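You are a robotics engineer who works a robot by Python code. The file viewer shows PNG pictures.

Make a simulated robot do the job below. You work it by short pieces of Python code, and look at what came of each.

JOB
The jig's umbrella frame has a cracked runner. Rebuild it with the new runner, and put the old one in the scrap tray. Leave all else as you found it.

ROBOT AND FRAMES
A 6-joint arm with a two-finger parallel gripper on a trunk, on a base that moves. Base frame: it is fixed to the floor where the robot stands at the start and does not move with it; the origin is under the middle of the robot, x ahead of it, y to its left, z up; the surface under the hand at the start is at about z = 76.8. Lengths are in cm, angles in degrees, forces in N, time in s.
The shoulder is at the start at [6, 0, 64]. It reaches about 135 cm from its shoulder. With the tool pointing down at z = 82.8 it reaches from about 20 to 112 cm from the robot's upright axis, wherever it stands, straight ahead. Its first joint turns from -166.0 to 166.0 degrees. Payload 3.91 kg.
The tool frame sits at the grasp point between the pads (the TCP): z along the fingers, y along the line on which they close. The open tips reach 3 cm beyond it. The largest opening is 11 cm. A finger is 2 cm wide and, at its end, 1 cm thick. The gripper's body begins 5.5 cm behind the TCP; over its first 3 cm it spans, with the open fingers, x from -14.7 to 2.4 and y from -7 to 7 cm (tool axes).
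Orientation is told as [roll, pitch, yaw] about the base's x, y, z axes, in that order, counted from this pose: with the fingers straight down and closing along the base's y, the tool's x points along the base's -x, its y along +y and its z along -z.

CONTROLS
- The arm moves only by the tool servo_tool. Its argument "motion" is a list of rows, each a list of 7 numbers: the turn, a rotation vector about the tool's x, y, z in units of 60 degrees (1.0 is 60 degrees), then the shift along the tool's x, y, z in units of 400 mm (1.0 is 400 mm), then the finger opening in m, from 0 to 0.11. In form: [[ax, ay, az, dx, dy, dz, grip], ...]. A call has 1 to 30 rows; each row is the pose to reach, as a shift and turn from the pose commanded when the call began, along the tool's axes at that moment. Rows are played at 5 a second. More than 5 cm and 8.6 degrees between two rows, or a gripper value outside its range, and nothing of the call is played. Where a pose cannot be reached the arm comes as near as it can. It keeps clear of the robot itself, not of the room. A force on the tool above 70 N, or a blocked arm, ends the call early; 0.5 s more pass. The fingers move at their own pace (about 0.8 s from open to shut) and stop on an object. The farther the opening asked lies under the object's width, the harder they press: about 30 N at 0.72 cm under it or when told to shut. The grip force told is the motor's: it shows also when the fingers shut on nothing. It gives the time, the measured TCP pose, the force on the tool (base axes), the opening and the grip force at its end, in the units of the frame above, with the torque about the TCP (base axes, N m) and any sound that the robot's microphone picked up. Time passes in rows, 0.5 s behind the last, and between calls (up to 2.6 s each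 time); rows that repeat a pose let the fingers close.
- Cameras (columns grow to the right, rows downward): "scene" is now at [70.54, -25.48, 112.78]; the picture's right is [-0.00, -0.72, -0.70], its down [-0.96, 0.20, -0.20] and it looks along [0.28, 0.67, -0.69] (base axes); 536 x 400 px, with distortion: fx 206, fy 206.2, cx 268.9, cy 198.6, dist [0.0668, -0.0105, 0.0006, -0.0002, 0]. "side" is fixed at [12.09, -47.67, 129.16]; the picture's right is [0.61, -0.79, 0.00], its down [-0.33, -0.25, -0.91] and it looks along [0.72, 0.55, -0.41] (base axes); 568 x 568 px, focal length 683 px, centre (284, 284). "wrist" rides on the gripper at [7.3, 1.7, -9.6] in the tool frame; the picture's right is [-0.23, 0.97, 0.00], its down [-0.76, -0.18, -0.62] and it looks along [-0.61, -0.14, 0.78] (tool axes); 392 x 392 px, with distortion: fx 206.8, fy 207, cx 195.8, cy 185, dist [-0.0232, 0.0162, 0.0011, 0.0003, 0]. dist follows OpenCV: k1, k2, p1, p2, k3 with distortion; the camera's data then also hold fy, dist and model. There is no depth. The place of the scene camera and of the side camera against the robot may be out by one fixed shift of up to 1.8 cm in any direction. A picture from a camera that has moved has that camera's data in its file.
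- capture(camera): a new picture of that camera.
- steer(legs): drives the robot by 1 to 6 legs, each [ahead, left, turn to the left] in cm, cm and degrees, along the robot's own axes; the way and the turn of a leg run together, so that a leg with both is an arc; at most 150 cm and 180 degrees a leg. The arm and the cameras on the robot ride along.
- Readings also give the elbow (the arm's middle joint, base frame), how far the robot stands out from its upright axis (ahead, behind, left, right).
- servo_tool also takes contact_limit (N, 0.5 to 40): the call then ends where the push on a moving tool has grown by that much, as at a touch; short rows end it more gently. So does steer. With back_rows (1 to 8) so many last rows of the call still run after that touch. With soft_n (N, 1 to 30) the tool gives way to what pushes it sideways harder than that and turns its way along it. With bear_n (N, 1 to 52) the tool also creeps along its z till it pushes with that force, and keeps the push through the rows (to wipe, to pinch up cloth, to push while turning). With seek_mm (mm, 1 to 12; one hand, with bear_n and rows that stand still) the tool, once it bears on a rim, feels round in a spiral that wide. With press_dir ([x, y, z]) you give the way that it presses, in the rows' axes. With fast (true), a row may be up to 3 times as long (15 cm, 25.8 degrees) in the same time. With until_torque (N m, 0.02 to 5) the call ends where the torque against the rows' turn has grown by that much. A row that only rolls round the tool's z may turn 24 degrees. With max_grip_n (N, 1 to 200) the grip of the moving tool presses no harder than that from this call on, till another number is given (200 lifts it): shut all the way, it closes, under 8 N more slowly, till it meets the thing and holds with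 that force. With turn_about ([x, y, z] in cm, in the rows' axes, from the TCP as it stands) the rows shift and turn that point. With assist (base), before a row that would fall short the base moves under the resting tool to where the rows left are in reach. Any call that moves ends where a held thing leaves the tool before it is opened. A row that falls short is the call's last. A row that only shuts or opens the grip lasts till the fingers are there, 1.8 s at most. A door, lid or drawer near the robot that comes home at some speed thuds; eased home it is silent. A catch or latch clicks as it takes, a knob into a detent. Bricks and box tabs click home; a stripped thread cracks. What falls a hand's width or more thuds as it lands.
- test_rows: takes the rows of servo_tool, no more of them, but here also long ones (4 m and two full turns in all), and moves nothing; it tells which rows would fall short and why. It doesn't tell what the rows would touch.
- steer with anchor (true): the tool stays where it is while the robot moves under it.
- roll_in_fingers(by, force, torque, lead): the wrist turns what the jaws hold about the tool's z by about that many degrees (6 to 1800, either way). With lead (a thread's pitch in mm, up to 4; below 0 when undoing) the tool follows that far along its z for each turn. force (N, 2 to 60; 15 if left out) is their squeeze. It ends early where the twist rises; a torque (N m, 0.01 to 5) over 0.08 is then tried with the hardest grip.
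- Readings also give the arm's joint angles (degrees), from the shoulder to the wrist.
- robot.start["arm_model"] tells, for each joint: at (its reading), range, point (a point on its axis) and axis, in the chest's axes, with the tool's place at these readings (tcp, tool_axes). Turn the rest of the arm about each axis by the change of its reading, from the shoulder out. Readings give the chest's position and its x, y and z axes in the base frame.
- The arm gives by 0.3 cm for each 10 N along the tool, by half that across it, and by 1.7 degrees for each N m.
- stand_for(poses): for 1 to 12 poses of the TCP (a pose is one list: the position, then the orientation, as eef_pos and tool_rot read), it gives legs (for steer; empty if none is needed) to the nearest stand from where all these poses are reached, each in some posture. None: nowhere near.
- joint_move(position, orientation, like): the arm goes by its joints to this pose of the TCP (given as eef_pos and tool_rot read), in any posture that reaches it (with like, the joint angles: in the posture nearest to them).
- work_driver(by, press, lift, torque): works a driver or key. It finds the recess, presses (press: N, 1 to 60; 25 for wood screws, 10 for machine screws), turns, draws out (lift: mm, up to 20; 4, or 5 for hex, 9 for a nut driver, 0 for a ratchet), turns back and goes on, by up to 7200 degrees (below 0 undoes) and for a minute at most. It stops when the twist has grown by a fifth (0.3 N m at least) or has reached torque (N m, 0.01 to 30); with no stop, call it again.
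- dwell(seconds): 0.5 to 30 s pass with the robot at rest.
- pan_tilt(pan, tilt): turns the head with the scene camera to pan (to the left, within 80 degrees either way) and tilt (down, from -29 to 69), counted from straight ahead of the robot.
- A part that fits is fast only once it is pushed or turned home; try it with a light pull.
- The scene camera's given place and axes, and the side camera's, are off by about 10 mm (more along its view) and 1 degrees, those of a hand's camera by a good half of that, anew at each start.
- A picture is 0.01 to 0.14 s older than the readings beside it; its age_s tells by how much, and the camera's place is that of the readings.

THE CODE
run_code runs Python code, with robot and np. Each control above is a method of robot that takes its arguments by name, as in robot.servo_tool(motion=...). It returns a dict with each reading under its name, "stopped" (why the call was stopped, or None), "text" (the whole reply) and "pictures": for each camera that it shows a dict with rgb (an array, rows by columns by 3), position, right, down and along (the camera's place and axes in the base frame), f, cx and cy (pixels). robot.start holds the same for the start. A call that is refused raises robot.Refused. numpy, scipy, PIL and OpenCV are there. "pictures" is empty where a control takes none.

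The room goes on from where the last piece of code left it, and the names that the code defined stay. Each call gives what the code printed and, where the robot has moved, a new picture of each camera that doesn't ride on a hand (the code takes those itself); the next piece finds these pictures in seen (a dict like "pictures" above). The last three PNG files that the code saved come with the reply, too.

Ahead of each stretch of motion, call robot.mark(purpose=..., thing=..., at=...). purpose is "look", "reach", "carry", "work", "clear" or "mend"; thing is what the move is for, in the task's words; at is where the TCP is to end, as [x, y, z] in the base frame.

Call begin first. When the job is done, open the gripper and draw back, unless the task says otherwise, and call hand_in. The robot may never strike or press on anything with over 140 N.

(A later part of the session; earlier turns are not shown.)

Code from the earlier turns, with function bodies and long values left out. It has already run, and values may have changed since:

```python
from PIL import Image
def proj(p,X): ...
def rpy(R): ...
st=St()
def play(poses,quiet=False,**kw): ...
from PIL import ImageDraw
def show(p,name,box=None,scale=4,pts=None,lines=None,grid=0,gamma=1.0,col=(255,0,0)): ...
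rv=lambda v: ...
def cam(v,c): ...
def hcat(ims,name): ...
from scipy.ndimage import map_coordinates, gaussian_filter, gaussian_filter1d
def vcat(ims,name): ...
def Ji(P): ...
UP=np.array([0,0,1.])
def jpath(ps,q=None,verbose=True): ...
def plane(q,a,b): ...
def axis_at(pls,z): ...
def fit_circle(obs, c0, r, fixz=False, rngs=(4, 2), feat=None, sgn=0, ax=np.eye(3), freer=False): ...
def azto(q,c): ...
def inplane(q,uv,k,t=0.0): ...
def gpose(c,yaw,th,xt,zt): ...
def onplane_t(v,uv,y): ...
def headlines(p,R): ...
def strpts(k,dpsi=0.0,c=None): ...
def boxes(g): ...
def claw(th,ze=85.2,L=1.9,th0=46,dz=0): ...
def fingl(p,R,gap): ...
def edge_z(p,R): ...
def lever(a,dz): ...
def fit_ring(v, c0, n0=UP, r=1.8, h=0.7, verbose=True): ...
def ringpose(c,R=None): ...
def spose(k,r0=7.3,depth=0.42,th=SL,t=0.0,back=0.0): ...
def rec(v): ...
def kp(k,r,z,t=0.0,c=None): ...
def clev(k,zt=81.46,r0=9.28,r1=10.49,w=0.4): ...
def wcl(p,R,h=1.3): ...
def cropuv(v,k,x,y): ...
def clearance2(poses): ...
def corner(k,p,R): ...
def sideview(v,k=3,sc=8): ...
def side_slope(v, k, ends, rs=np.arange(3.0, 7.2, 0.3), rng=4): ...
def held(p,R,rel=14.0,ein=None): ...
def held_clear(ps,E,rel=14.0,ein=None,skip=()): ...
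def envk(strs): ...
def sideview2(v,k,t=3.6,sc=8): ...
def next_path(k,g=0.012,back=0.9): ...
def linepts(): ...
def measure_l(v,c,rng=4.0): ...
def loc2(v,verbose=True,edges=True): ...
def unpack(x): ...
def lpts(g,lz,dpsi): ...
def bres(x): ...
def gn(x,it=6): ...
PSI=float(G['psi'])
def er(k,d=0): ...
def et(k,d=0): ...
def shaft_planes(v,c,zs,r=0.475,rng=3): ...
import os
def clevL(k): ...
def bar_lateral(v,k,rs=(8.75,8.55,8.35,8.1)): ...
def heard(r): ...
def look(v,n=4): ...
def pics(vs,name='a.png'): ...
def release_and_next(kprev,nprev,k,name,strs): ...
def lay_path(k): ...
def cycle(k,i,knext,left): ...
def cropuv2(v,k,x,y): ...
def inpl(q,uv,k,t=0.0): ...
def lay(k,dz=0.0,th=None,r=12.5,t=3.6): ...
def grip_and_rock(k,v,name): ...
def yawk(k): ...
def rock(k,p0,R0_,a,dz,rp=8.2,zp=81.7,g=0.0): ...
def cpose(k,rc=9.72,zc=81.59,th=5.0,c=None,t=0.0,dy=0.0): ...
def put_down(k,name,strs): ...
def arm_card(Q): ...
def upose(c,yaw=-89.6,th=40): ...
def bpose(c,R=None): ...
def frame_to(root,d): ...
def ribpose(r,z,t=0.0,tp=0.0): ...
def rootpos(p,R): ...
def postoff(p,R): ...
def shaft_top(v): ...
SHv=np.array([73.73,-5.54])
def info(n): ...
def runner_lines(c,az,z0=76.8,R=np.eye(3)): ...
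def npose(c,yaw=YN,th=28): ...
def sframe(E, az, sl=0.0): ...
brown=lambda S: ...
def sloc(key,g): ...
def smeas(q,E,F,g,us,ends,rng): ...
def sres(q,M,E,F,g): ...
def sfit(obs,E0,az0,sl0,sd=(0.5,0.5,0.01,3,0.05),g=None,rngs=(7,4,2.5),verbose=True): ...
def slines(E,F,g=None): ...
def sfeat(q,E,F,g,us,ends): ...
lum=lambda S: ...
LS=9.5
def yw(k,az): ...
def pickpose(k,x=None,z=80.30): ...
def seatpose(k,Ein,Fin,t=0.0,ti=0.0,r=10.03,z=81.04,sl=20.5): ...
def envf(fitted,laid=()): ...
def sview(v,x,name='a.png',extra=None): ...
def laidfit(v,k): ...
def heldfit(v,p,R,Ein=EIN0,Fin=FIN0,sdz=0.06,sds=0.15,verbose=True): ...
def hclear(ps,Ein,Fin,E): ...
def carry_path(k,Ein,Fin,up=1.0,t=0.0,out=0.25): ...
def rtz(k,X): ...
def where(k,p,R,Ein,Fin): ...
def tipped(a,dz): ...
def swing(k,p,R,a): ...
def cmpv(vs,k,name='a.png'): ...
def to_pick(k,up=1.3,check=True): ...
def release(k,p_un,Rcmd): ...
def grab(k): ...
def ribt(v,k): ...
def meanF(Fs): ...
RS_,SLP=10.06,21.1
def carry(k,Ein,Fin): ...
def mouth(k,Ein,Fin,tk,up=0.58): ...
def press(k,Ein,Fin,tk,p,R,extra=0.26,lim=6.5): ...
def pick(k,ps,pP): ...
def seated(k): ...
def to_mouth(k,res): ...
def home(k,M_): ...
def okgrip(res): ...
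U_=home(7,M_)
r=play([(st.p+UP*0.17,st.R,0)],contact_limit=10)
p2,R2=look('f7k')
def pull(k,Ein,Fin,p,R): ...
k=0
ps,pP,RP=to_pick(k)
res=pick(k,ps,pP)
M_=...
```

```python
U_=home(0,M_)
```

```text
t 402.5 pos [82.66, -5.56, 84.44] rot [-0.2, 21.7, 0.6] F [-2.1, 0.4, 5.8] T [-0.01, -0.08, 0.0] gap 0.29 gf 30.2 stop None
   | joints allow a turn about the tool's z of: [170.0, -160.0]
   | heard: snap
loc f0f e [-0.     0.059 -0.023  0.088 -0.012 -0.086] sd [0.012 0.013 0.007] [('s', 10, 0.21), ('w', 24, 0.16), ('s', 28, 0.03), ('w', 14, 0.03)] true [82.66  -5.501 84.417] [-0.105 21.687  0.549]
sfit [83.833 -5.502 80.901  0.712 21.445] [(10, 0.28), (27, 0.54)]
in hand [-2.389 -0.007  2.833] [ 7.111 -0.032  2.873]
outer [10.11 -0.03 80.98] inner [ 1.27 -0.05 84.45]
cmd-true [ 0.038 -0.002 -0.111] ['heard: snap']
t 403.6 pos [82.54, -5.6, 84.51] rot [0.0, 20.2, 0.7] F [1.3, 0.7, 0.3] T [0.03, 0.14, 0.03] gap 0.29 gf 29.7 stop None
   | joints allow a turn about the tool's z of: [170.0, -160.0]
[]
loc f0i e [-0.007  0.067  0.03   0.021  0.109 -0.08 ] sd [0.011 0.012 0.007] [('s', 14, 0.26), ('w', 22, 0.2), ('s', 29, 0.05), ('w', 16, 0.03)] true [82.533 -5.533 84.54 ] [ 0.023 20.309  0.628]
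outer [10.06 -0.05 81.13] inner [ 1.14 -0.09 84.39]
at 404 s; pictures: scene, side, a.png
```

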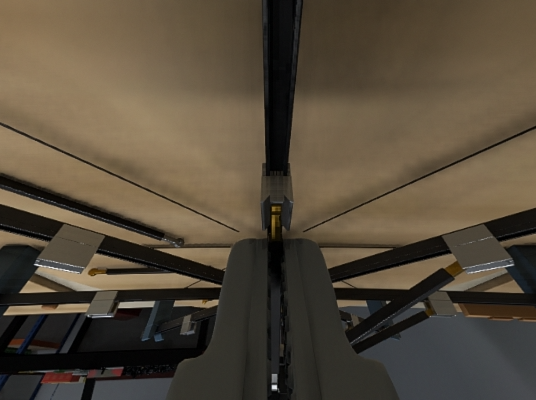

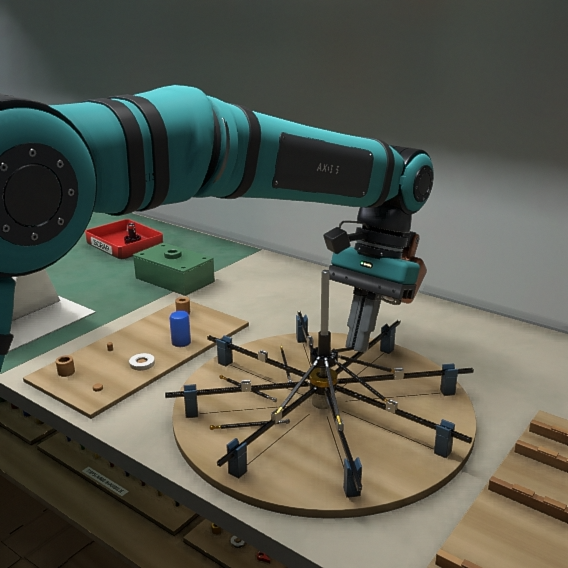

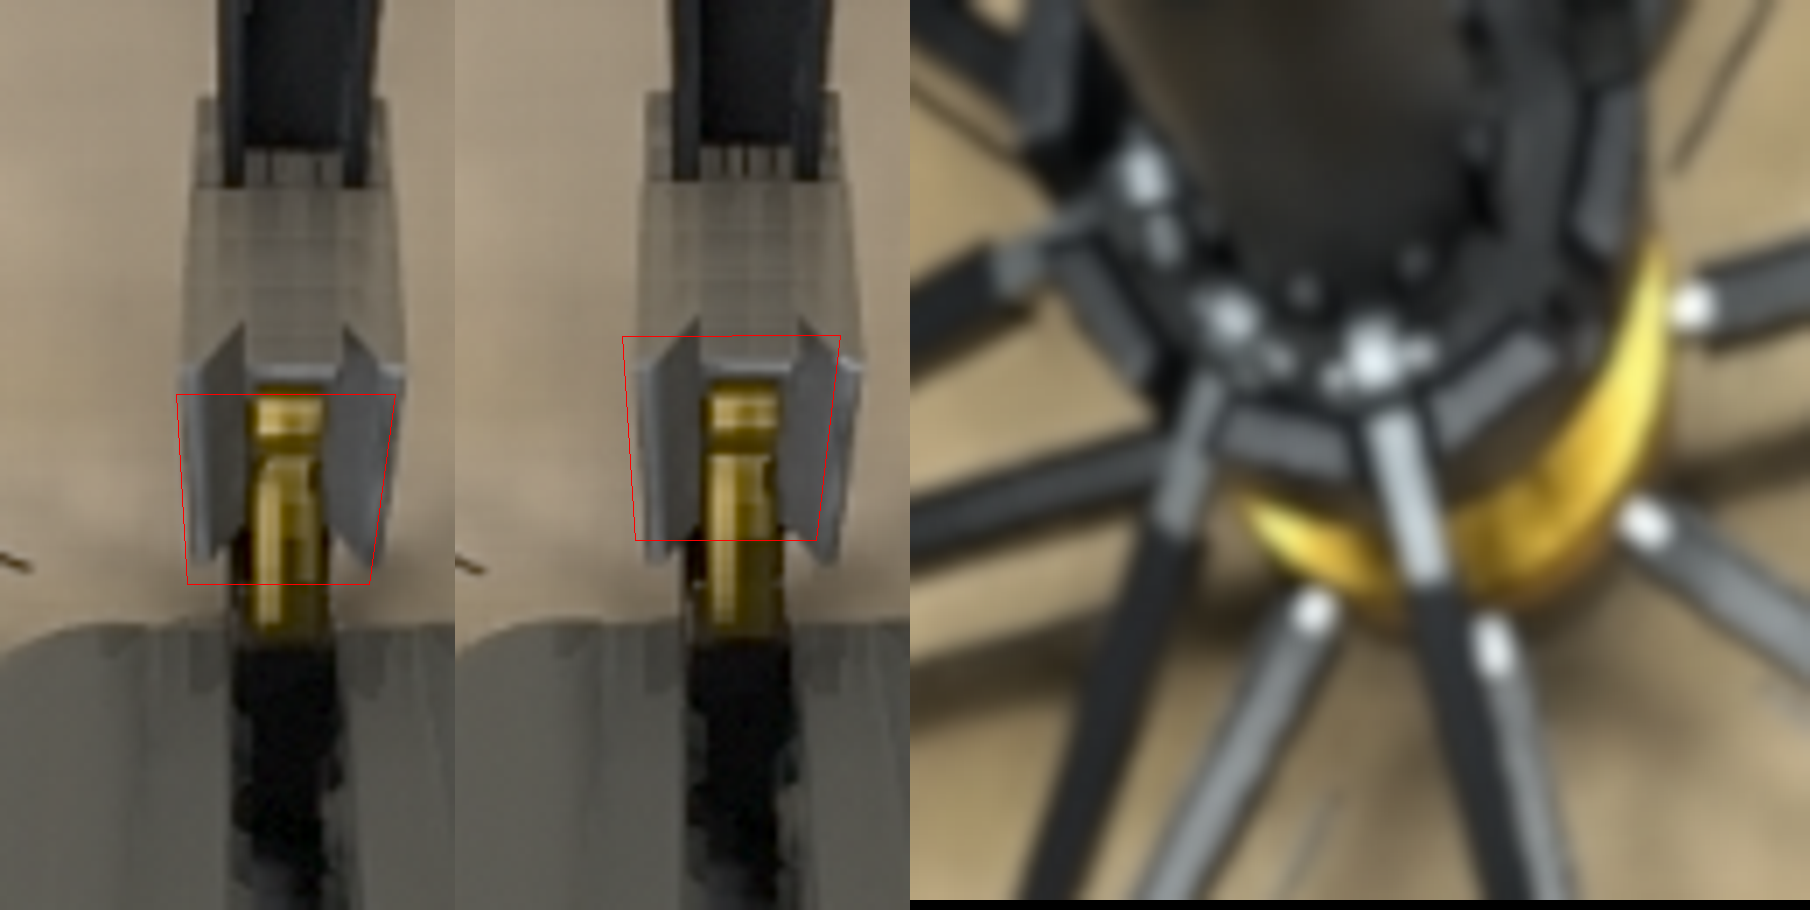

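```python
release(0,U_[0]+UP*0.05,U_[1]); seated(0)
k=1; ps,pP,RP=to_pick(k); print(arm_card(jpath(ps,verbose=False))); res=pick(k,ps,pP); M_=None
if okgrip(res): M_=to_mouth(k,res)
```

```text
[]
loc f0j e [ 0.    -0.015  0.058 -0.076 -0.002 -0.012] sd [0.011 0.012 0.007] [('s', 14, 0.27), ('w', 22, 0.13), ('s', 31, 0.05), ('w', 15, 0.04)] true [82.61  -5.575 84.408] [ 0.119 20.999  0.659]
seated 0 [10.04 -0.01 81.01] [ 1.17 -0.11 84.39]
clear: [((0.95, 0), ('f+', 's0')), ((0.97, 0), ('f-', 's0')), ((1.03, 0), ('f+', 'clevis')), ((1.03, 0), ('f-', 'clevis'))]
q end [ -4.  17.  96.   0.  67. -41.] margin [159.  92.  51. 160.  20. 131.] maxstep [1. 2. 3. 1. 4. 5.] min|q5| 67.0
15
29.9
t 408.8 pos [80.07, 5.77, 81.65] rot [-0.3, 0.1, 45.0] F [0.0, -0.4, -0.6] T [0.0, -0.01, -0.03] gap 1.58 gf 0.1 stop None
   | joints allow a turn about the tool's z of: [210.0, -130.0]
loc f1a e [-0.085  0.058 -0.054  0.005  0.074  0.118] sd [0.013 0.006 0.007] [('s', 5, 0.46), ('w', 30, 0.13), ('s', 12, 0.05), ('w', 33, 0.07)] true [79.985  5.828 81.596] [-0.244  0.148 45.118]
sfit [81.597  7.408 77.496 45.01   0.004] [(38, 0.09), (25, 0.32)]
moved [-0.   -0.01  0.02 -0.07  0.03] off [-0.02  0.01 -0.  ]
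t 410.5 pos [79.85, 5.71, 80.38] rot [-0.3, 0.1, 45.0] F [-0.1, 0.5, 0.4] T [0.01, -0.01, -0.02] gap 1.58 gf 0.0 stop None
   | joints allow a turn about the tool's z of: [210.0, -130.0]
loc f1b e [ 0.118  0.047 -0.09  -0.009  0.043  0.149] sd [0.024 0.013 0.011] [('w', 19, 0.14), ('s', 1, 0.05), ('w', 28, 0.07)] true [79.968  5.757 80.29 ] [-0.276  0.137 45.149]
to target [ 0.07 -0.01  0.01]
t 411.1 pos [79.98, 5.67, 80.17] rot [-0.3, 0.2, 45.0] F [-0.2, 0.8, -0.2] T [-0.01, 0.0, 0.0] gap 0.32 gf 30.2 stop None
   | mean force: [-0.12, 0.04, -0.29]
   | joints allow a turn about the tool's z of: [210.0, -130.0]
loc f1c e [0.02  0.025 0.065 0.027 0.056 0.102] sd [0.02  0.012 0.01 ] [('w', 19, 0.1), ('s', 9, 0.14), ('w', 31, 0.11)] true [80.     5.695 80.235] [-0.241  0.221 45.102]
sfit [81.667  7.325 77.541 45.049  0.007] [(14, 0.27), (27, 0.26)]
in hand [-2.342 -0.019  2.685] [ 7.158 -0.009  2.721]
held: [((0.46, 35), 'clevis'), ((0.64, 35), 'shaft'), ((0.88, 7), 'ribs'), ((1.28, 35), 's0'), ((1.97, 15), 'posts')] of 36
clear: [((0.97, 35), ('f+', 'clevis')), ((0.97, 35), ('f-', 'clevis')), ((1.29, 2), ('F-', 'ribs'))]
q end [ -4.  22.  87. -14.  88. -38.] margin [159.  96.  50. 150.  26. 131.] maxstep [0. 1. 2. 3. 5. 1.] min|q5| 66.0
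t 413.9 pos [80.1, 1.08, 85.37] rot [0.0, 21.2, 45.6] F [-0.7, -0.5, 0.3] T [0.02, 0.03, 0.01] gap 0.32 gf 30.0 stop None
   | joints allow a turn about the tool's z of: [210.0, -130.0]
loc f1d e [-0.022 -0.007  0.116 -0.056 -0.095  0.106] sd [0.016 0.009 0.008] [('s', 24, 0.23), ('w', 17, 0.16), ('s', 27, 0.09), ('w', 53, 0.08)] true [80.078  1.073 85.486] [-0.115 21.174 45.665]
sfit [80.968  1.957 82.142 45.695 20.96 ] [(14, 0.24), (26, 0.62)]
in hand [-2.377 -0.013  2.665] [ 7.123 -0.018  2.701]
outer [10.4   0.11 82.14] inner [ 1.53  0.07 85.54]
rib (-0.030833211414974845, 0.2519856540854366, 6)
t 415.5 pos [80.06, 0.73, 85.01] rot [0.0, 21.4, 45.2] F [0.2, 1.0, 1.8] T [-0.11, 0.05, -0.04] gap 0.32 gf 30.3 stop stopped in row 5: the force on the tool changed by as much as was asked; the commanded pose now lies on the row's line, as far along as the tool got
   | joints allow a turn about the tool's z of: [210.0, -130.0]
   | stopped in row 5: the force on the tool changed by as much as was asked; the commanded pose now lies on the row's line, as far along as the tool got
loc f1e e [-0.112  0.003  0.025 -0.04   0.033 -0.083] sd [0.016 0.008 0.007] [('s', 19, 0.19), ('w', 14, 0.1), ('s', 28, 0.05), ('w', 55, 0.08)] true [79.948  0.733 85.035] [-0.005 21.452 45.115]
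sfit [80.829  1.606 81.682 45.221 21.244] [(14, 0.36), (26, 0.54)]
in hand [-2.38  -0.008  2.667] [ 7.12  -0.024  2.701]
outer [10.05 -0.04 81.68] inner [ 1.2   0.   85.12]
rib (-0.03810350347681509, 0.25026412896953265, 6)
at 416 s; pictures: scene, side, b.png, a.png
```

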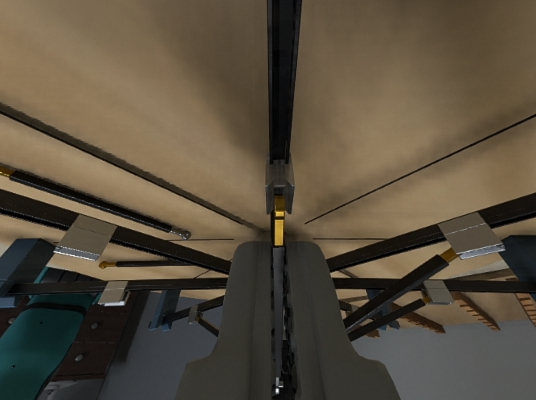

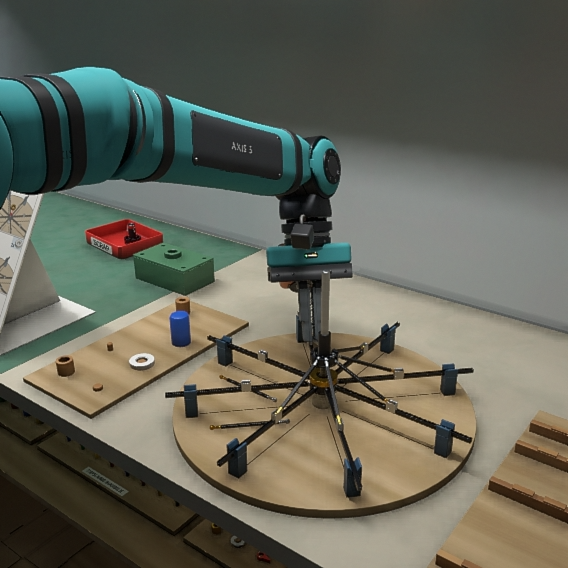

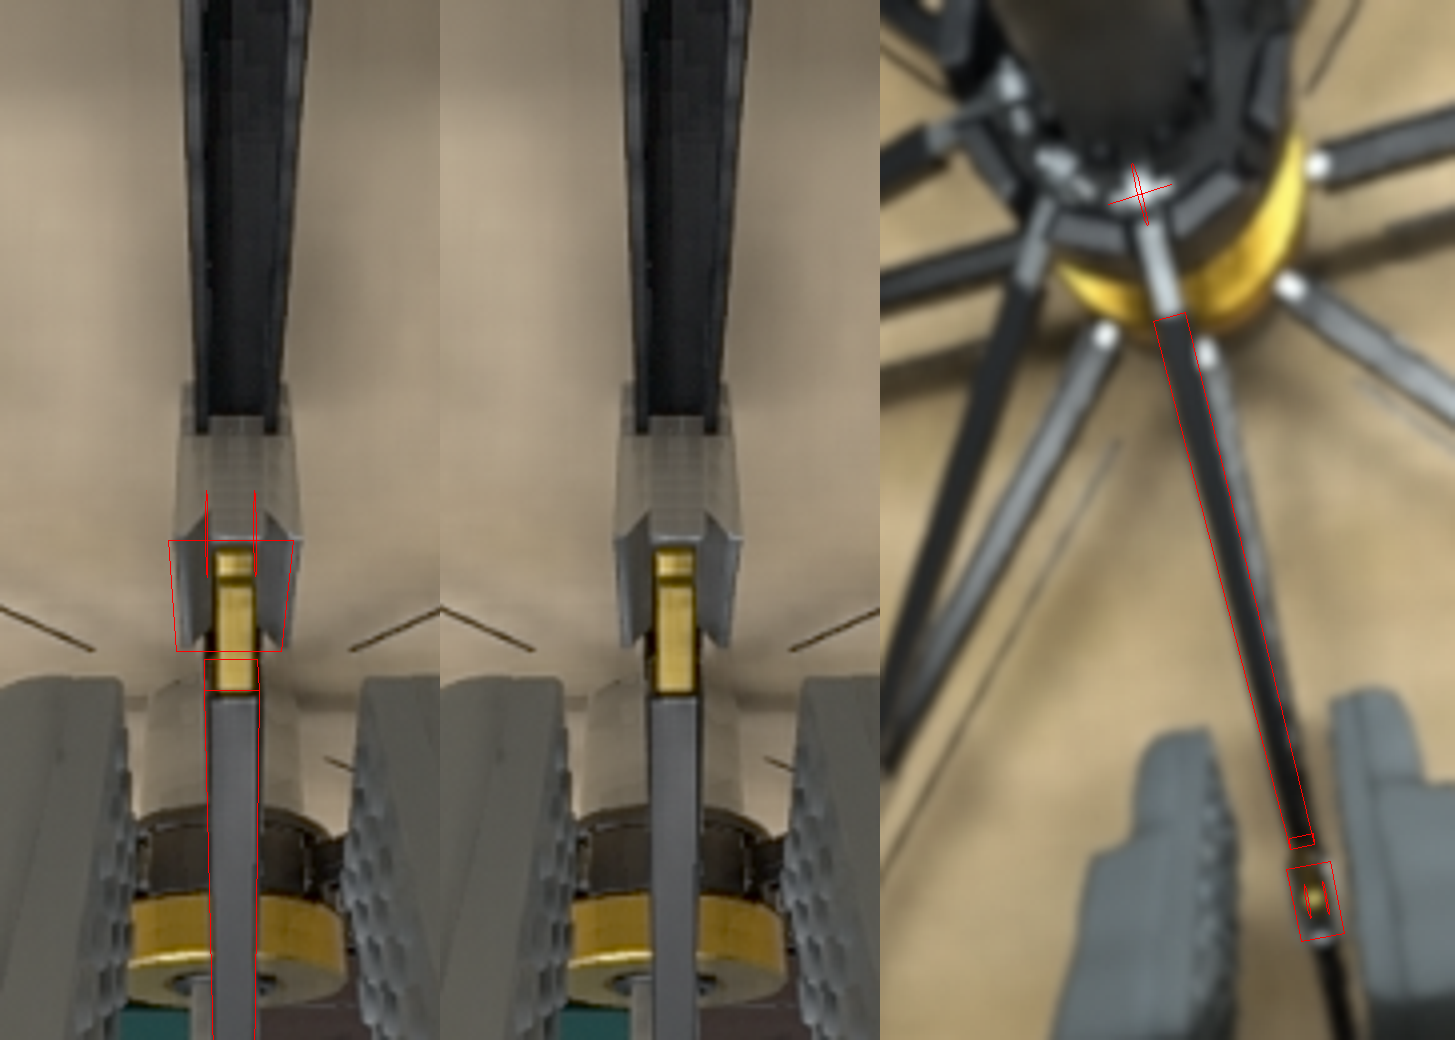

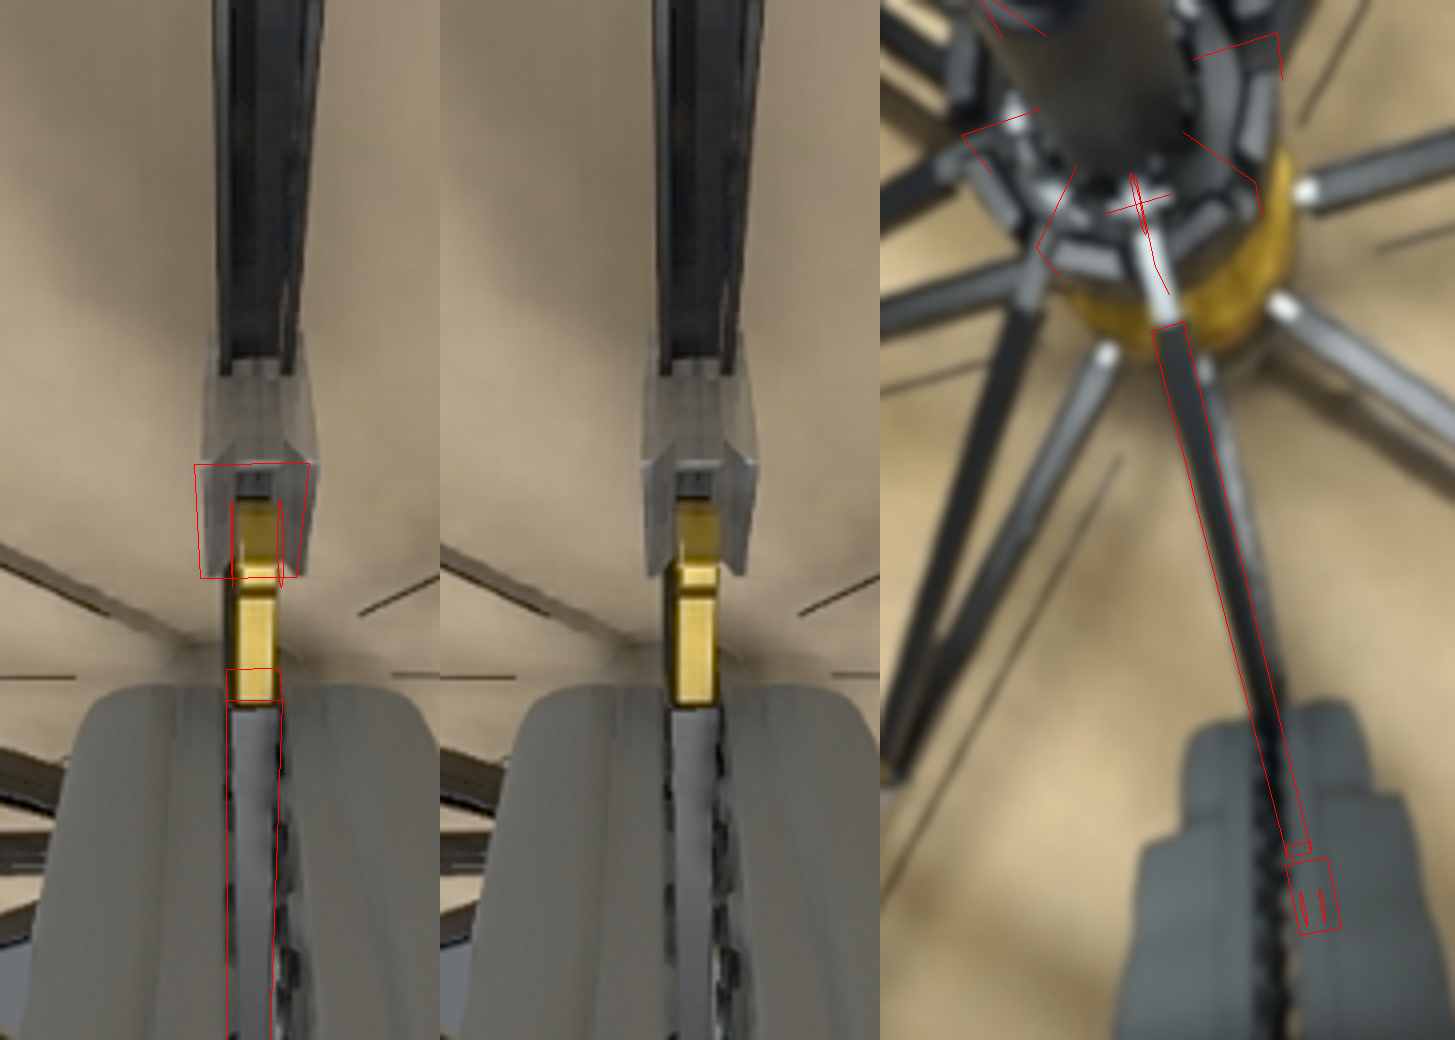

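```python
def teeth(az,c=None,z=84.72,r0=1.47,r1=1.72,hw=0.2):
    c=SHv if c is None else c; L=[]
    for j in range(8):
        a0=np.radians(az+45*j); a1=a0+np.pi/4; e0=np.array([np.cos(a0),np.sin(a0),0]); t0=np.array([-e0[1],e0[0],0]); e1=np.array([np.cos(a1),np.sin(a1),0]); t1=np.array([-e1[1],e1[0],0])
        C_=np.r_[c,z]; L.append(np.array([C_+e0*r0+t0*hw,C_+e0*r1+t0*hw,C_+e1*r1-t1*hw,C_+e1*r0-t1*hw,C_+e0*r0+t0*hw]))
    return L
ims=[]
for v in('f6d','f1d','f1e'):
    q=cam(v,'wrist'); ims.append(vcat([show(q,None,box=(135,0,215,75),scale=8,gamma=0.7),show(q,None,box=(135,0,215,75),scale=8,gamma=0.7,lines=teeth(PSI))],'t.png') or Image.open('t.png').copy())
hcat(ims,'a.png'); os.remove('t.png')
Fs=np.array([np.r_[(lambda r:(r['contact_force'],r['wrist_torque']))(robot.capture(camera='side'))] for i in range(10)]); print(Fs.mean(0),Fs.std(0))
```

```text
Traceback (most recent call last):
  File "code197", line 11, in <module>
    Fs=np.array([np.r_[(lambda r:(r['contact_force'],r['wrist_torque']))(robot.capture(camera='side'))] for i in range(10)]); print(Fs.mean(0),Fs.std(0))
                       ~~~~~~~~~~~~~~~~~~~~~~~~~~~~~~~~~~~~~~~~~~~~~~~~~^^^^^^^^^^^^^^^^^^^^^^^^^^^^^^
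  File "code197", line 11, in <lambda>
    Fs=np.array([np.r_[(lambda r:(r['contact_force'],r['wrist_torque']))(robot.capture(camera='side'))] for i in range(10)]); print(Fs.mean(0),Fs.std(0))
                                  ~^^^^^^^^^^^^^^^^^
KeyError: 'contact_force'
at 416 s; pictures: a.png
```

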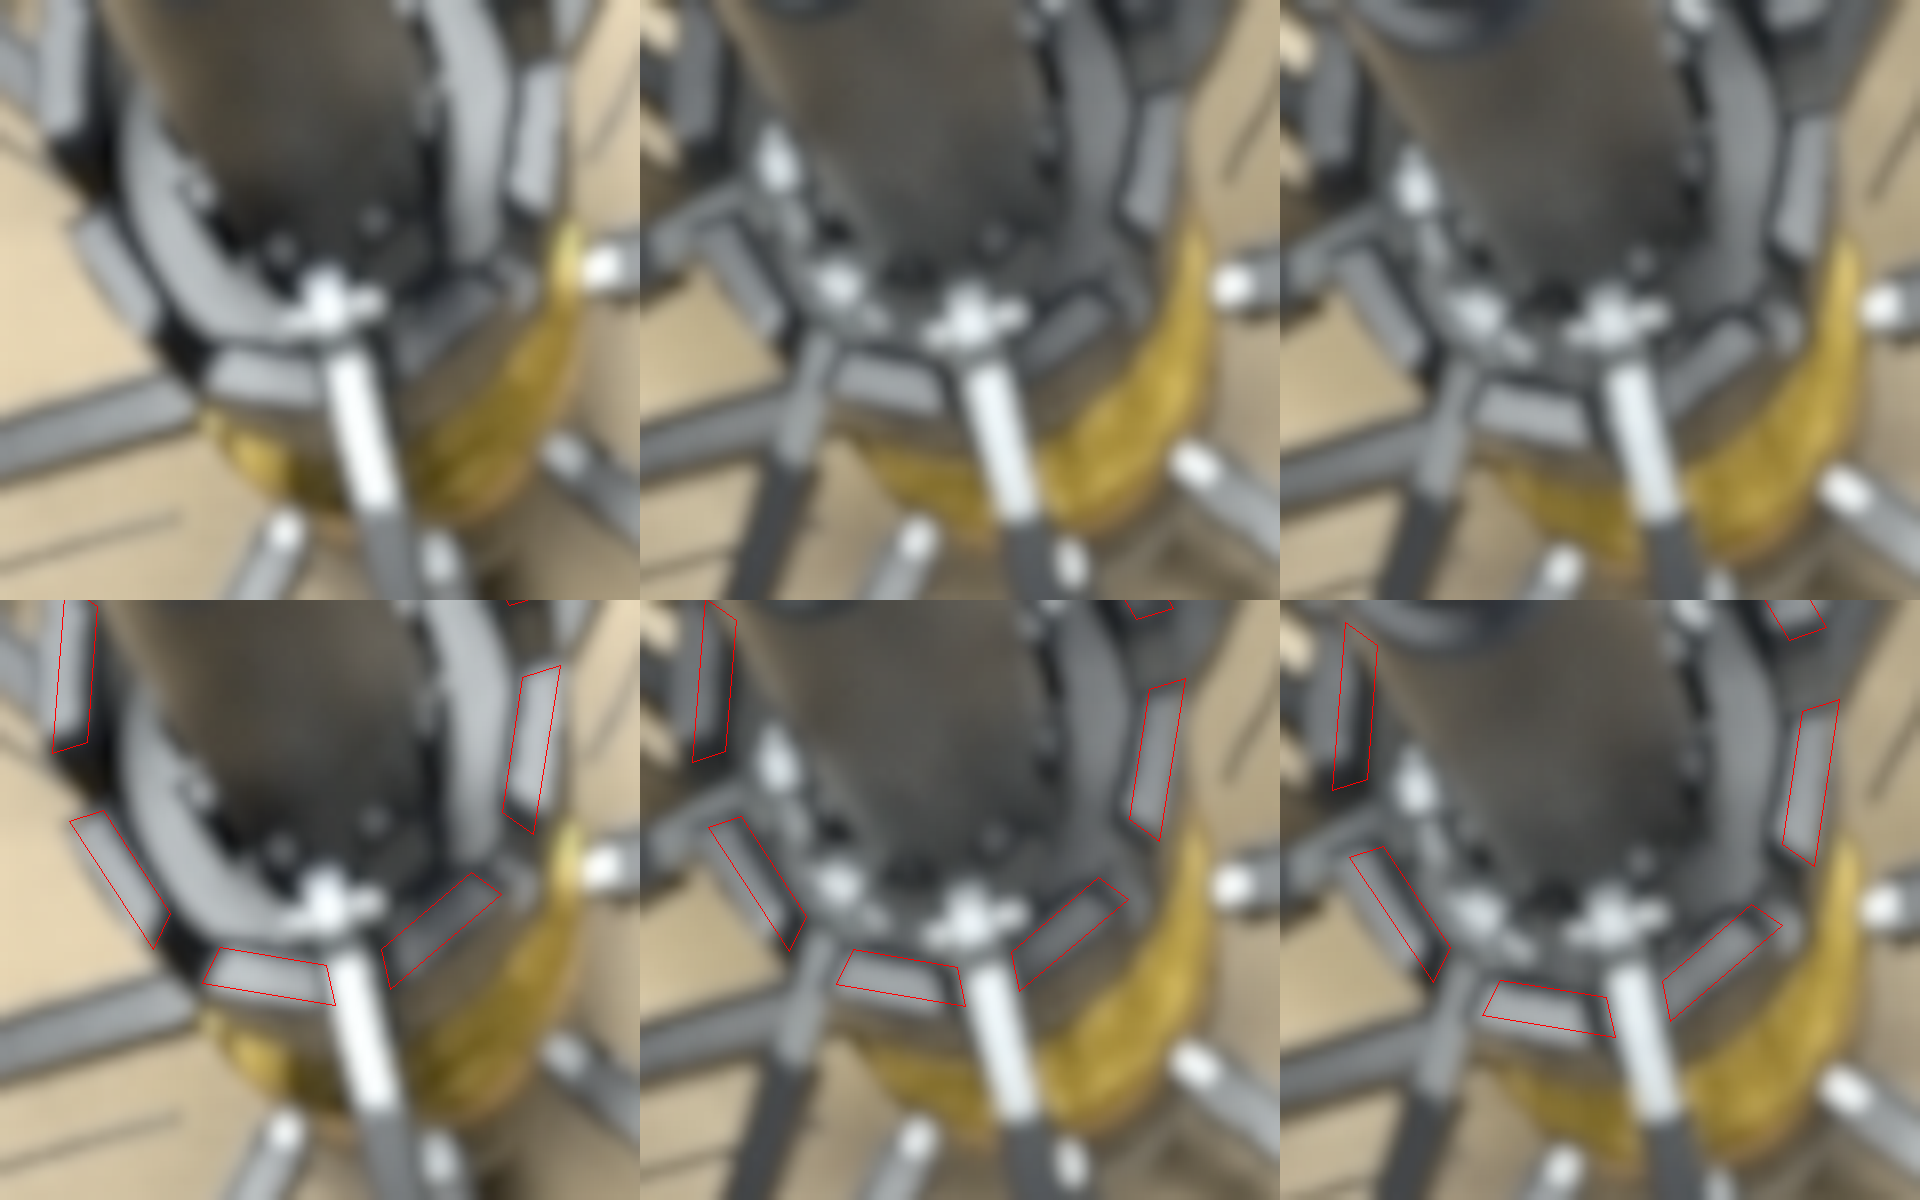

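```python
Ein,Fin,tk,p,R,a,b,r=M_; k=1; st.p,st.R=p.copy(),R.copy()
pS,RS=seatpose(k,Ein,Fin,-0.05,-0.09,r=RS_,z=81.02,sl=SLP); print(pS-p,rpy(RS),rpy(R))
r=play([(pS+UP*0.70,RS,0),(pS+UP*0.62,RS,0),(pS+UP*0.5,RS,0),(pS+UP*0.42,RS,0)],contact_limit=3.5)
p,R=look('f1e2'); a,b=where(k,p,R,Ein,Fin); x,Ein2,Fin2=heldfit('f1e2',p,R,Ein,Fin); print(Ein2,Ein2+Fin2[:,0]*LS)
hcat([show(cam('f1e2','scene'),None,box=(245,150,310,280),scale=6,gamma=0.6,lines=clevL(k)[:1]),show(cam('f1e2','wrist'),None,box=(135,0,215,75),scale=10,gamma=0.7)],'a.png')
```

```text
[ 0.011 -0.009 -0.665] [-0.168 21.314 45.634] [-0.005 21.452 45.115]
t 416.8 pos [80.02, 0.71, 84.86] rot [-0.6, 21.1, 45.4] F [-0.3, 0.2, -0.7] T [0.0, -0.01, 0.02] gap 0.32 gf 29.8 stop None
   | joints allow a turn about the tool's z of: [210.0, -130.0]
loc f1e2 e [-0.086 -0.014 -0.034  0.14  -0.038  0.022] sd [0.015 0.008 0.008] [('s', 20, 0.21), ('w', 12, 0.13), ('s', 28, 0.06), ('w', 54, 0.07)] true [79.934  0.696 84.826] [-0.524 20.974 45.449]
outer [10.04 -0.07 81.48] inner [ 1.16 -0.08 84.85]
sfit [80.828  1.569 81.487 45.649 20.731] [(12, 0.36), (26, 0.63)]
[-2.361 -0.     2.671] [ 7.138 -0.031  2.711]
at 417 s; pictures: scene, side, a.png
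```

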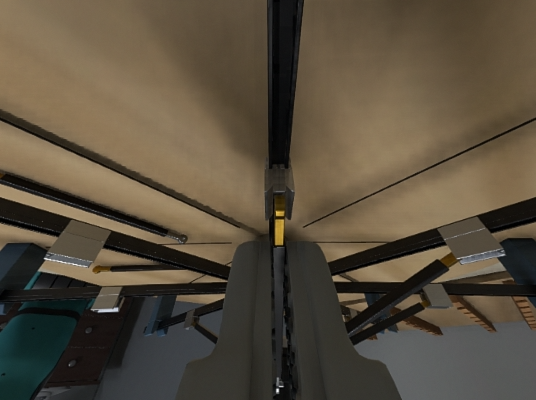

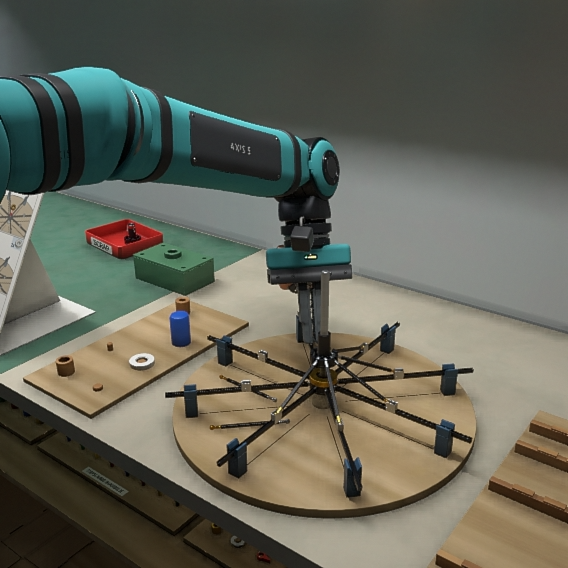

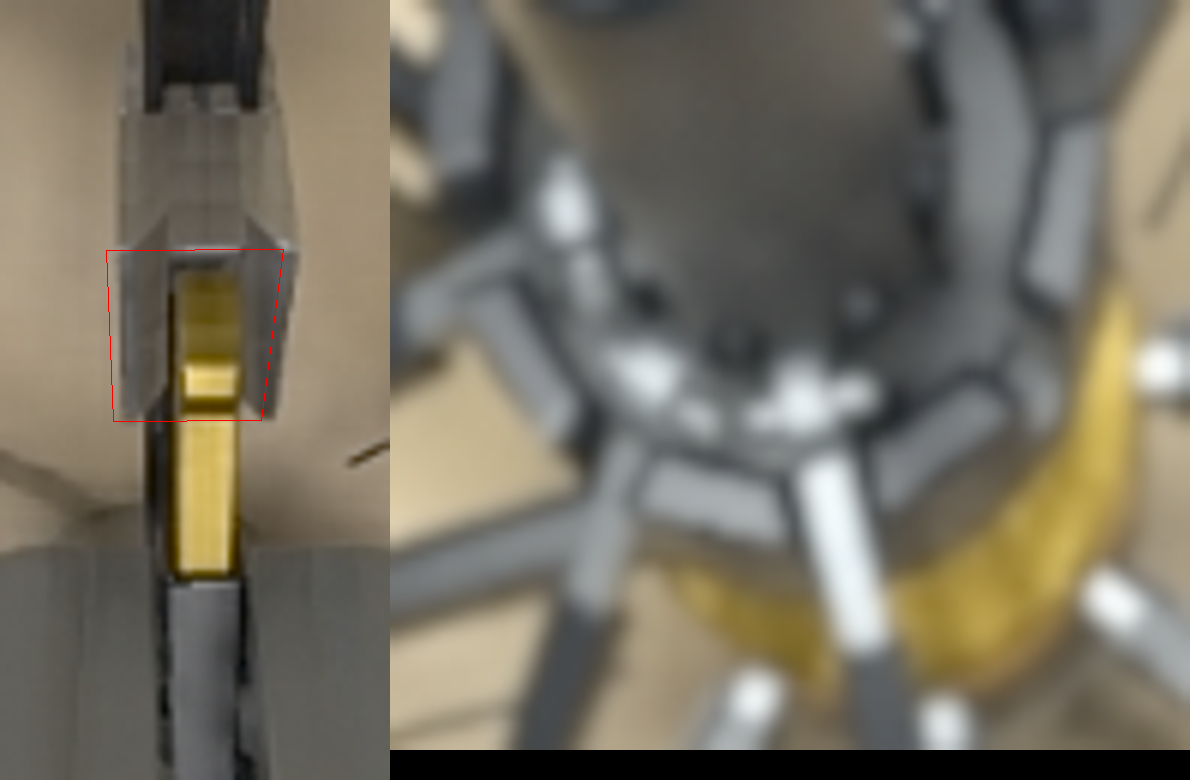

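```python
def press(k,Ein,Fin,tk,p,R,extra=0.26,lim=6.5):
    sl=np.degrees(np.arcsin((R@Fin)[2,0])); dR=et(k)*(SLP+0.15-sl); pS=kp(k,RS_,81.02,tk)-rv(dR)@R@Ein
    robot.mark(purpose='work',thing='stretcher',at=[float(x) for x in pS])
    d=pS-p; p0=st.p.copy(); Ra=st.R.copy(); H=-d[2]
    zs=[H*0.28,H*0.55,H*0.78,H*0.94]+[H+extra*s for s in(0.25,0.55,0.8,1.0)]
    ps=[(p0+d*[1,1,0]*0.75*min(1,(i+1)/2)-UP*z,rv(dR*min(1,(i+1)/3))@Ra,0) for i,z in enumerate(zs)]
    r=play(ps,contact_limit=lim); h=heard(r); v='f%df'%k
    p,R=look(v); x,Ein2,Fin2=heldfit(v,p,R,Ein,Fin); print('in hand',Ein2,Ein2+Fin2[:,0]*LS); a,b=where(k,p,R,Ein,Fin); print('cmd-true',st.p-p,h)
    sview(v,x,extra=clevL(k)[:1]); return h,p,R,r
M_=(Ein,Fin,-0.05,p,R,a,b,r); U_=home(1,M_)
```

```text
t 418.6 pos [80.04, 0.74, 84.34] rot [-0.3, 21.2, 45.6] F [-2.0, 0.5, 5.7] T [0.12, -0.01, 0.0] gap 0.32 gf 30.2 stop None
   | joints allow a turn about the tool's z of: [210.0, -130.0]
   | heard: snap
loc f1f e [-0.094 -0.027  0.009 -0.211  0.    -0.043] sd [0.014 0.008 0.007] [('s', 15, 0.27), ('w', 12, 0.19), ('s', 32, 0.04), ('w', 54, 0.05)] true [79.946  0.713 84.349] [-0.459 21.351 45.499]
sfit [80.831  1.576 81.003 45.68  21.125] [(12, 0.15), (25, 0.65)]
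in hand [-2.369 -0.005  2.666] [ 7.131 -0.033  2.704]
outer [10.04 -0.06 81.  ] inner [ 1.18 -0.08 84.42]
cmd-true [ 0.027  0.047 -0.271] ['heard: snap']
t 419.9 pos [79.96, 0.61, 84.68] rot [0.0, 19.9, 45.6] F [-1.3, 1.3, -1.3] T [0.02, 0.04, 0.02] gap 0.32 gf 30.0 stop None
   | joints allow a turn about the tool's z of: [210.0, -130.0]
[]
loc f1i e [-0.052  0.021 -0.034 -0.16  -0.063  0.094] sd [0.014 0.008 0.007] [('s', 18, 0.25), ('w', 12, 0.14), ('s', 29, 0.06), ('w', 54, 0.08)] true [79.908  0.631 84.646] [-0.167 19.97  45.638]
outer [10.04 -0.08 81.33] inner [ 1.1  -0.12 84.54]
at 420 s; pictures: scene, side, a.png
```

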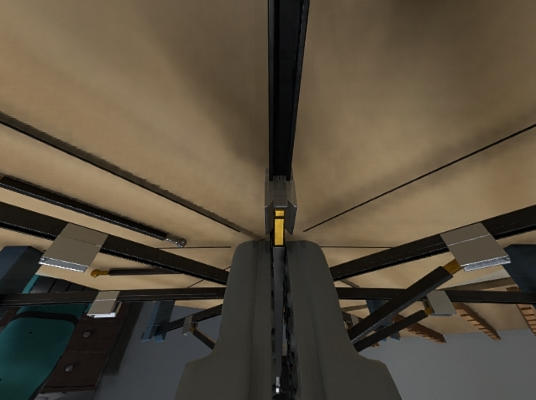

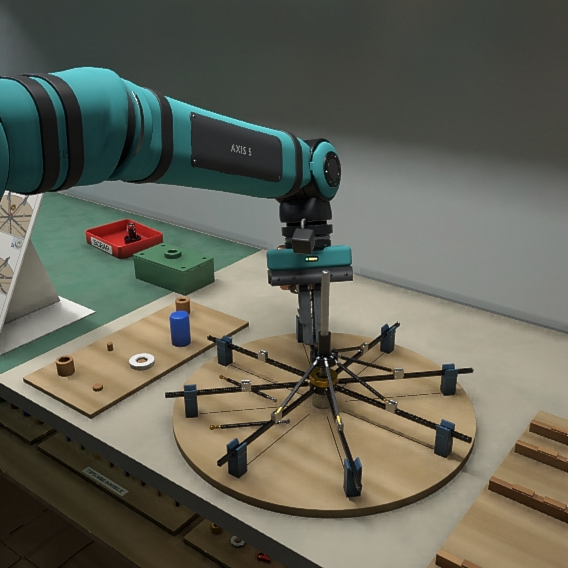

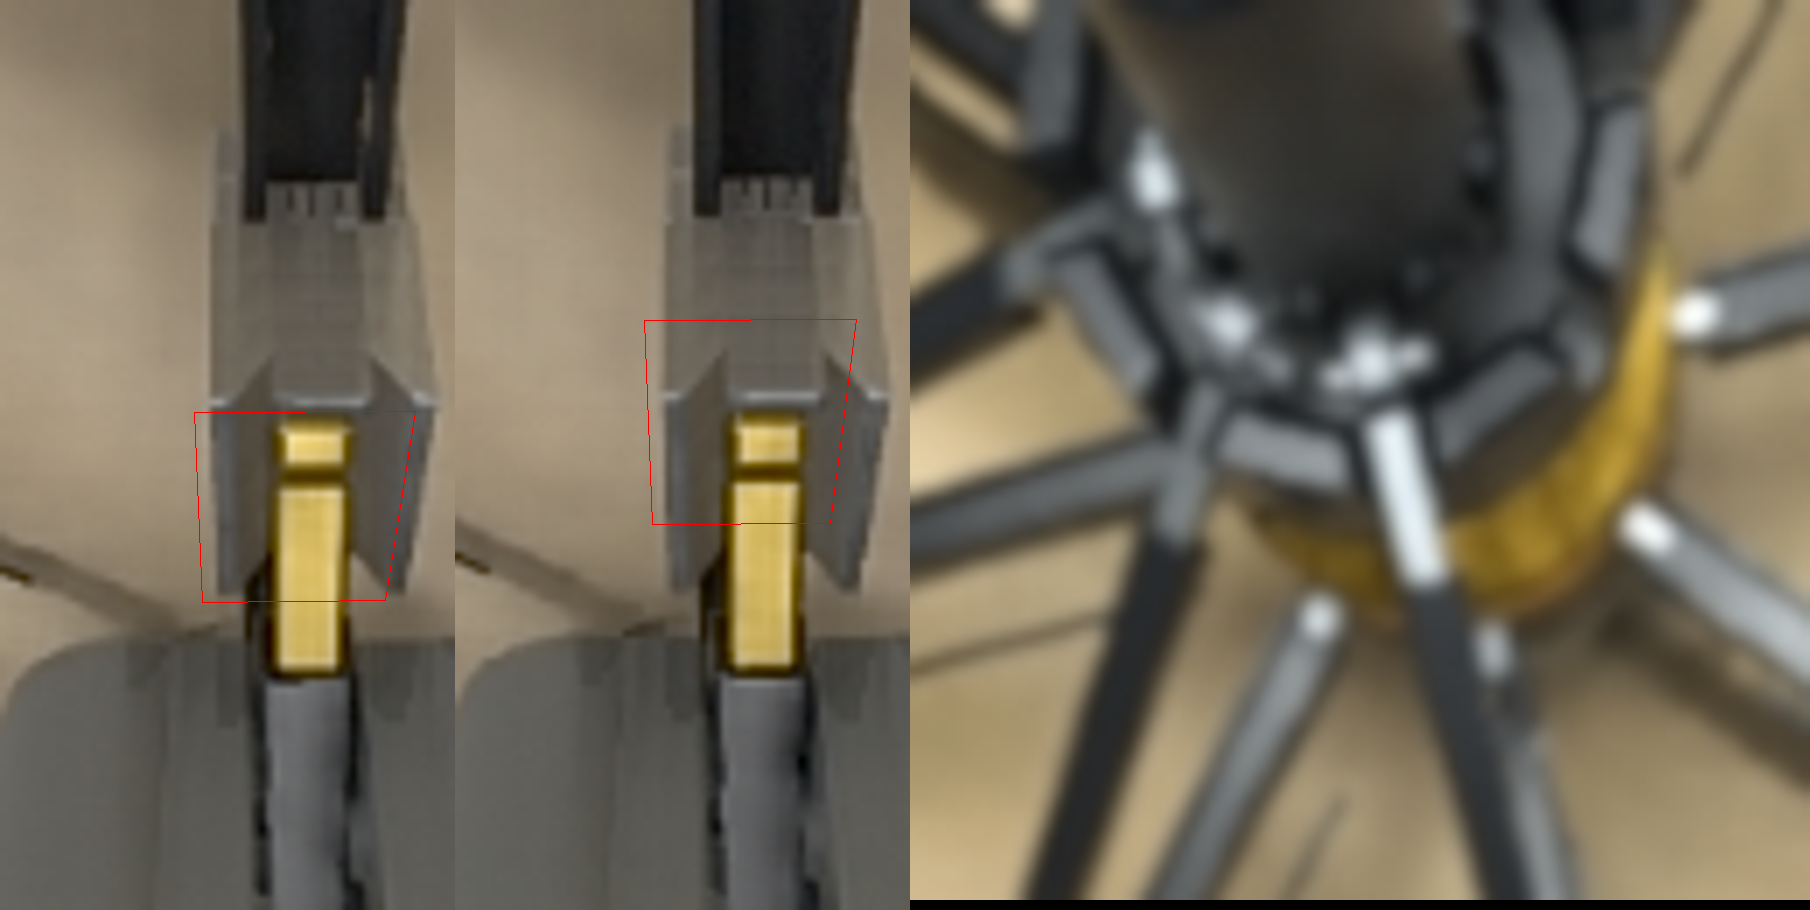

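```python
release(1,U_[0],U_[1]); seated(1)
k=2; ps,pP,RP=to_pick(k); print(arm_card(jpath(ps,verbose=False))); res=pick(k,ps,pP); C_2=None
def topview(v,k,z=84.72,h=2.1,n=630):
    q=cam(v,'wrist'); s=np.linspace(-h,h,n); T_,R_=np.meshgrid(s,s); P=np.r_[SHv,z]+T_[...,None]*et(k)+R_[...,None]*er(k)
    uv=proj(q,P.reshape(-1,3)); A=np.stack([map_coordinates(q['rgb'][...,c].astype(float),[uv[:,1],uv[:,0]],order=3) for c in range(3)],-1).reshape(n,n,3)
    I=Image.fromarray((255*(np.clip(A,0,255)/255)**0.7).astype(np.uint8)); D=ImageDraw.Draw(I); f=lambda x:(x+h)/(2*h)*(n-1)
    for L in teeth(PSI):
        d=L-np.r_[SHv,0]; D.line([(f(a@et(k)),f(a@er(k))) for a in d],fill=(255,0,0))
    return I
if okgrip(res):
    C_2=carry(k,*res); hcat([topview('f6d',6),topview('f1d',1),topview('f2d',2)],'c.png')
```

```text
[]
loc f1j e [ 0.056  0.036 -0.031  0.023 -0.045  0.086] sd [0.015 0.008 0.008] [('s', 21, 0.22), ('w', 12, 0.15), ('s', 25, 0.07), ('w', 55, 0.06)] true [79.916  0.586 84.509] [-0.517 20.453 45.58 ]
seated 1 [10.03  0.03 81.02] [ 1.14 -0.13 84.36]
clear: [((0.95, 0), ('f+', 's1')), ((1.03, 0), ('f-', 's1')), ((1.05, 42), ('F-', 'ribs')), ((1.14, 42), ('F-', 'clevis'))]
q end [ -6.   8. 107.   0.  64. -84.] margin [157.  92.  40. 150.  28.  88.] maxstep [1. 2. 3. 2. 3. 6.] min|q5| 64.0
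15
27.3
t 424.5 pos [70.19, 6.89, 81.49] rot [0.2, 0.2, 90.1] F [0.5, -0.1, 0.7] T [-0.01, -0.03, 0.04] gap 1.58 gf 0.1 stop None
   | joints allow a turn about the tool's z of: [250.0, -80.0]
loc f2a e [-0.04   0.097  0.053  0.016  0.018  0.136] sd [0.015 0.008 0.005] [('s', 5, 0.3), ('w', 23, 0.13), ('s', 15, 0.04), ('w', 20, 0.14)] true [70.15   6.987 81.543] [ 0.218  0.184 90.236]
sfit [70.165  9.127 77.495 90.282  0.003] [(38, 0.12), (25, 0.43)]
moved [ 0.   -0.01  0.02  0.01  0.03] off [-0.02  0.1  -0.06]
t 426.0 pos [70.24, 7.06, 80.3] rot [0.2, 0.2, 90.1] F [-0.3, 0.1, 0.5] T [0.04, 0.05, 0.0] gap 1.58 gf 0.0 stop None
   | joints allow a turn about the tool's z of: [250.0, -80.0]
loc f2b e [-0.024 -0.07   0.037 -0.052  0.062  0.171] sd [0.022 0.014 0.004] [('s', 2, 0.5), ('w', 16, 0.13), ('s', 11, 0.02), ('w', 17, 0.07)] true [70.216  6.99  80.337] [ 0.262  0.252 90.271]
to target [-0.11 -0.04 -0.04]
t 426.8 pos [70.16, 7.04, 80.21] rot [0.2, 0.2, 90.1] F [0.3, -0.1, -0.4] T [0.0, -0.03, -0.01] gap 0.26 gf 30.1 stop None
   | mean force: [-0.02, -0.1, 0.1]
   | joints allow a turn about the tool's z of: [250.0, -80.0]
loc f2c e [ 0.085 -0.083  0.02  -0.034  0.063  0.118] sd [0.025 0.013 0.005] [('s', 1, 0.27), ('w', 17, 0.18), ('s', 10, 0.06), ('w', 17, 0.18)] true [70.245  6.957 80.23 ] [ 0.263  0.233 90.218]
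sfit [70.235  9.165 77.557 90.071 -0.002] [(14, 0.24), (27, 0.54)]
in hand [-2.219 -0.011  2.664] [7.281 0.013 2.703]
held: [((0.46, 35), 'clevis'), ((0.65, 35), 'shaft'), ((0.88, 7), 'ribs'), ((1.28, 35), 's1'), ((1.98, 15), 'posts')] of 36
clear: [((0.86, 35), ('f-', 'clevis')), ((0.87, 35), ('f+', 'clevis')), ((1.27, 2), ('F-', 'ribs'))]
q end [ -9.  11. 101. -22.  72. -74.] margin [154.  92.  39. 142.  41.  88.] maxstep [1. 1. 2. 5. 2. 2.] min|q5| 63.0
t 429.5 pos [73.59, 3.66, 85.35] rot [0.2, 21.3, 90.3] F [-0.6, -0.2, -1.4] T [0.0, 0.01, -0.02] gap 0.26 gf 29.8 stop None
   | joints allow a turn about the tool's z of: [240.0, -90.0]
loc f2d e [ 0.007 -0.049  0.056  0.011  0.042 -0.026] sd [0.013 0.008 0.005] [('s', 10, 0.23), ('w', 17, 0.11), ('s', 46, 0.09), ('w', 54, 0.1)] true [73.597  3.611 85.406] [ 0.245 21.289 90.29 ]
sfit [73.598  4.735 82.1   90.18  21.056] [(14, 0.41), (27, 0.61)]
in hand [-2.247 -0.018  2.673] [ 7.253 -0.001  2.711]
outer [10.26  0.07 82.11] inner [ 1.4   0.1  85.52]
rib (-0.028176374288073985, 0.2457417555013737, 6)
at 430 s; pictures: scene, side, b.png, a.png, c.png
```

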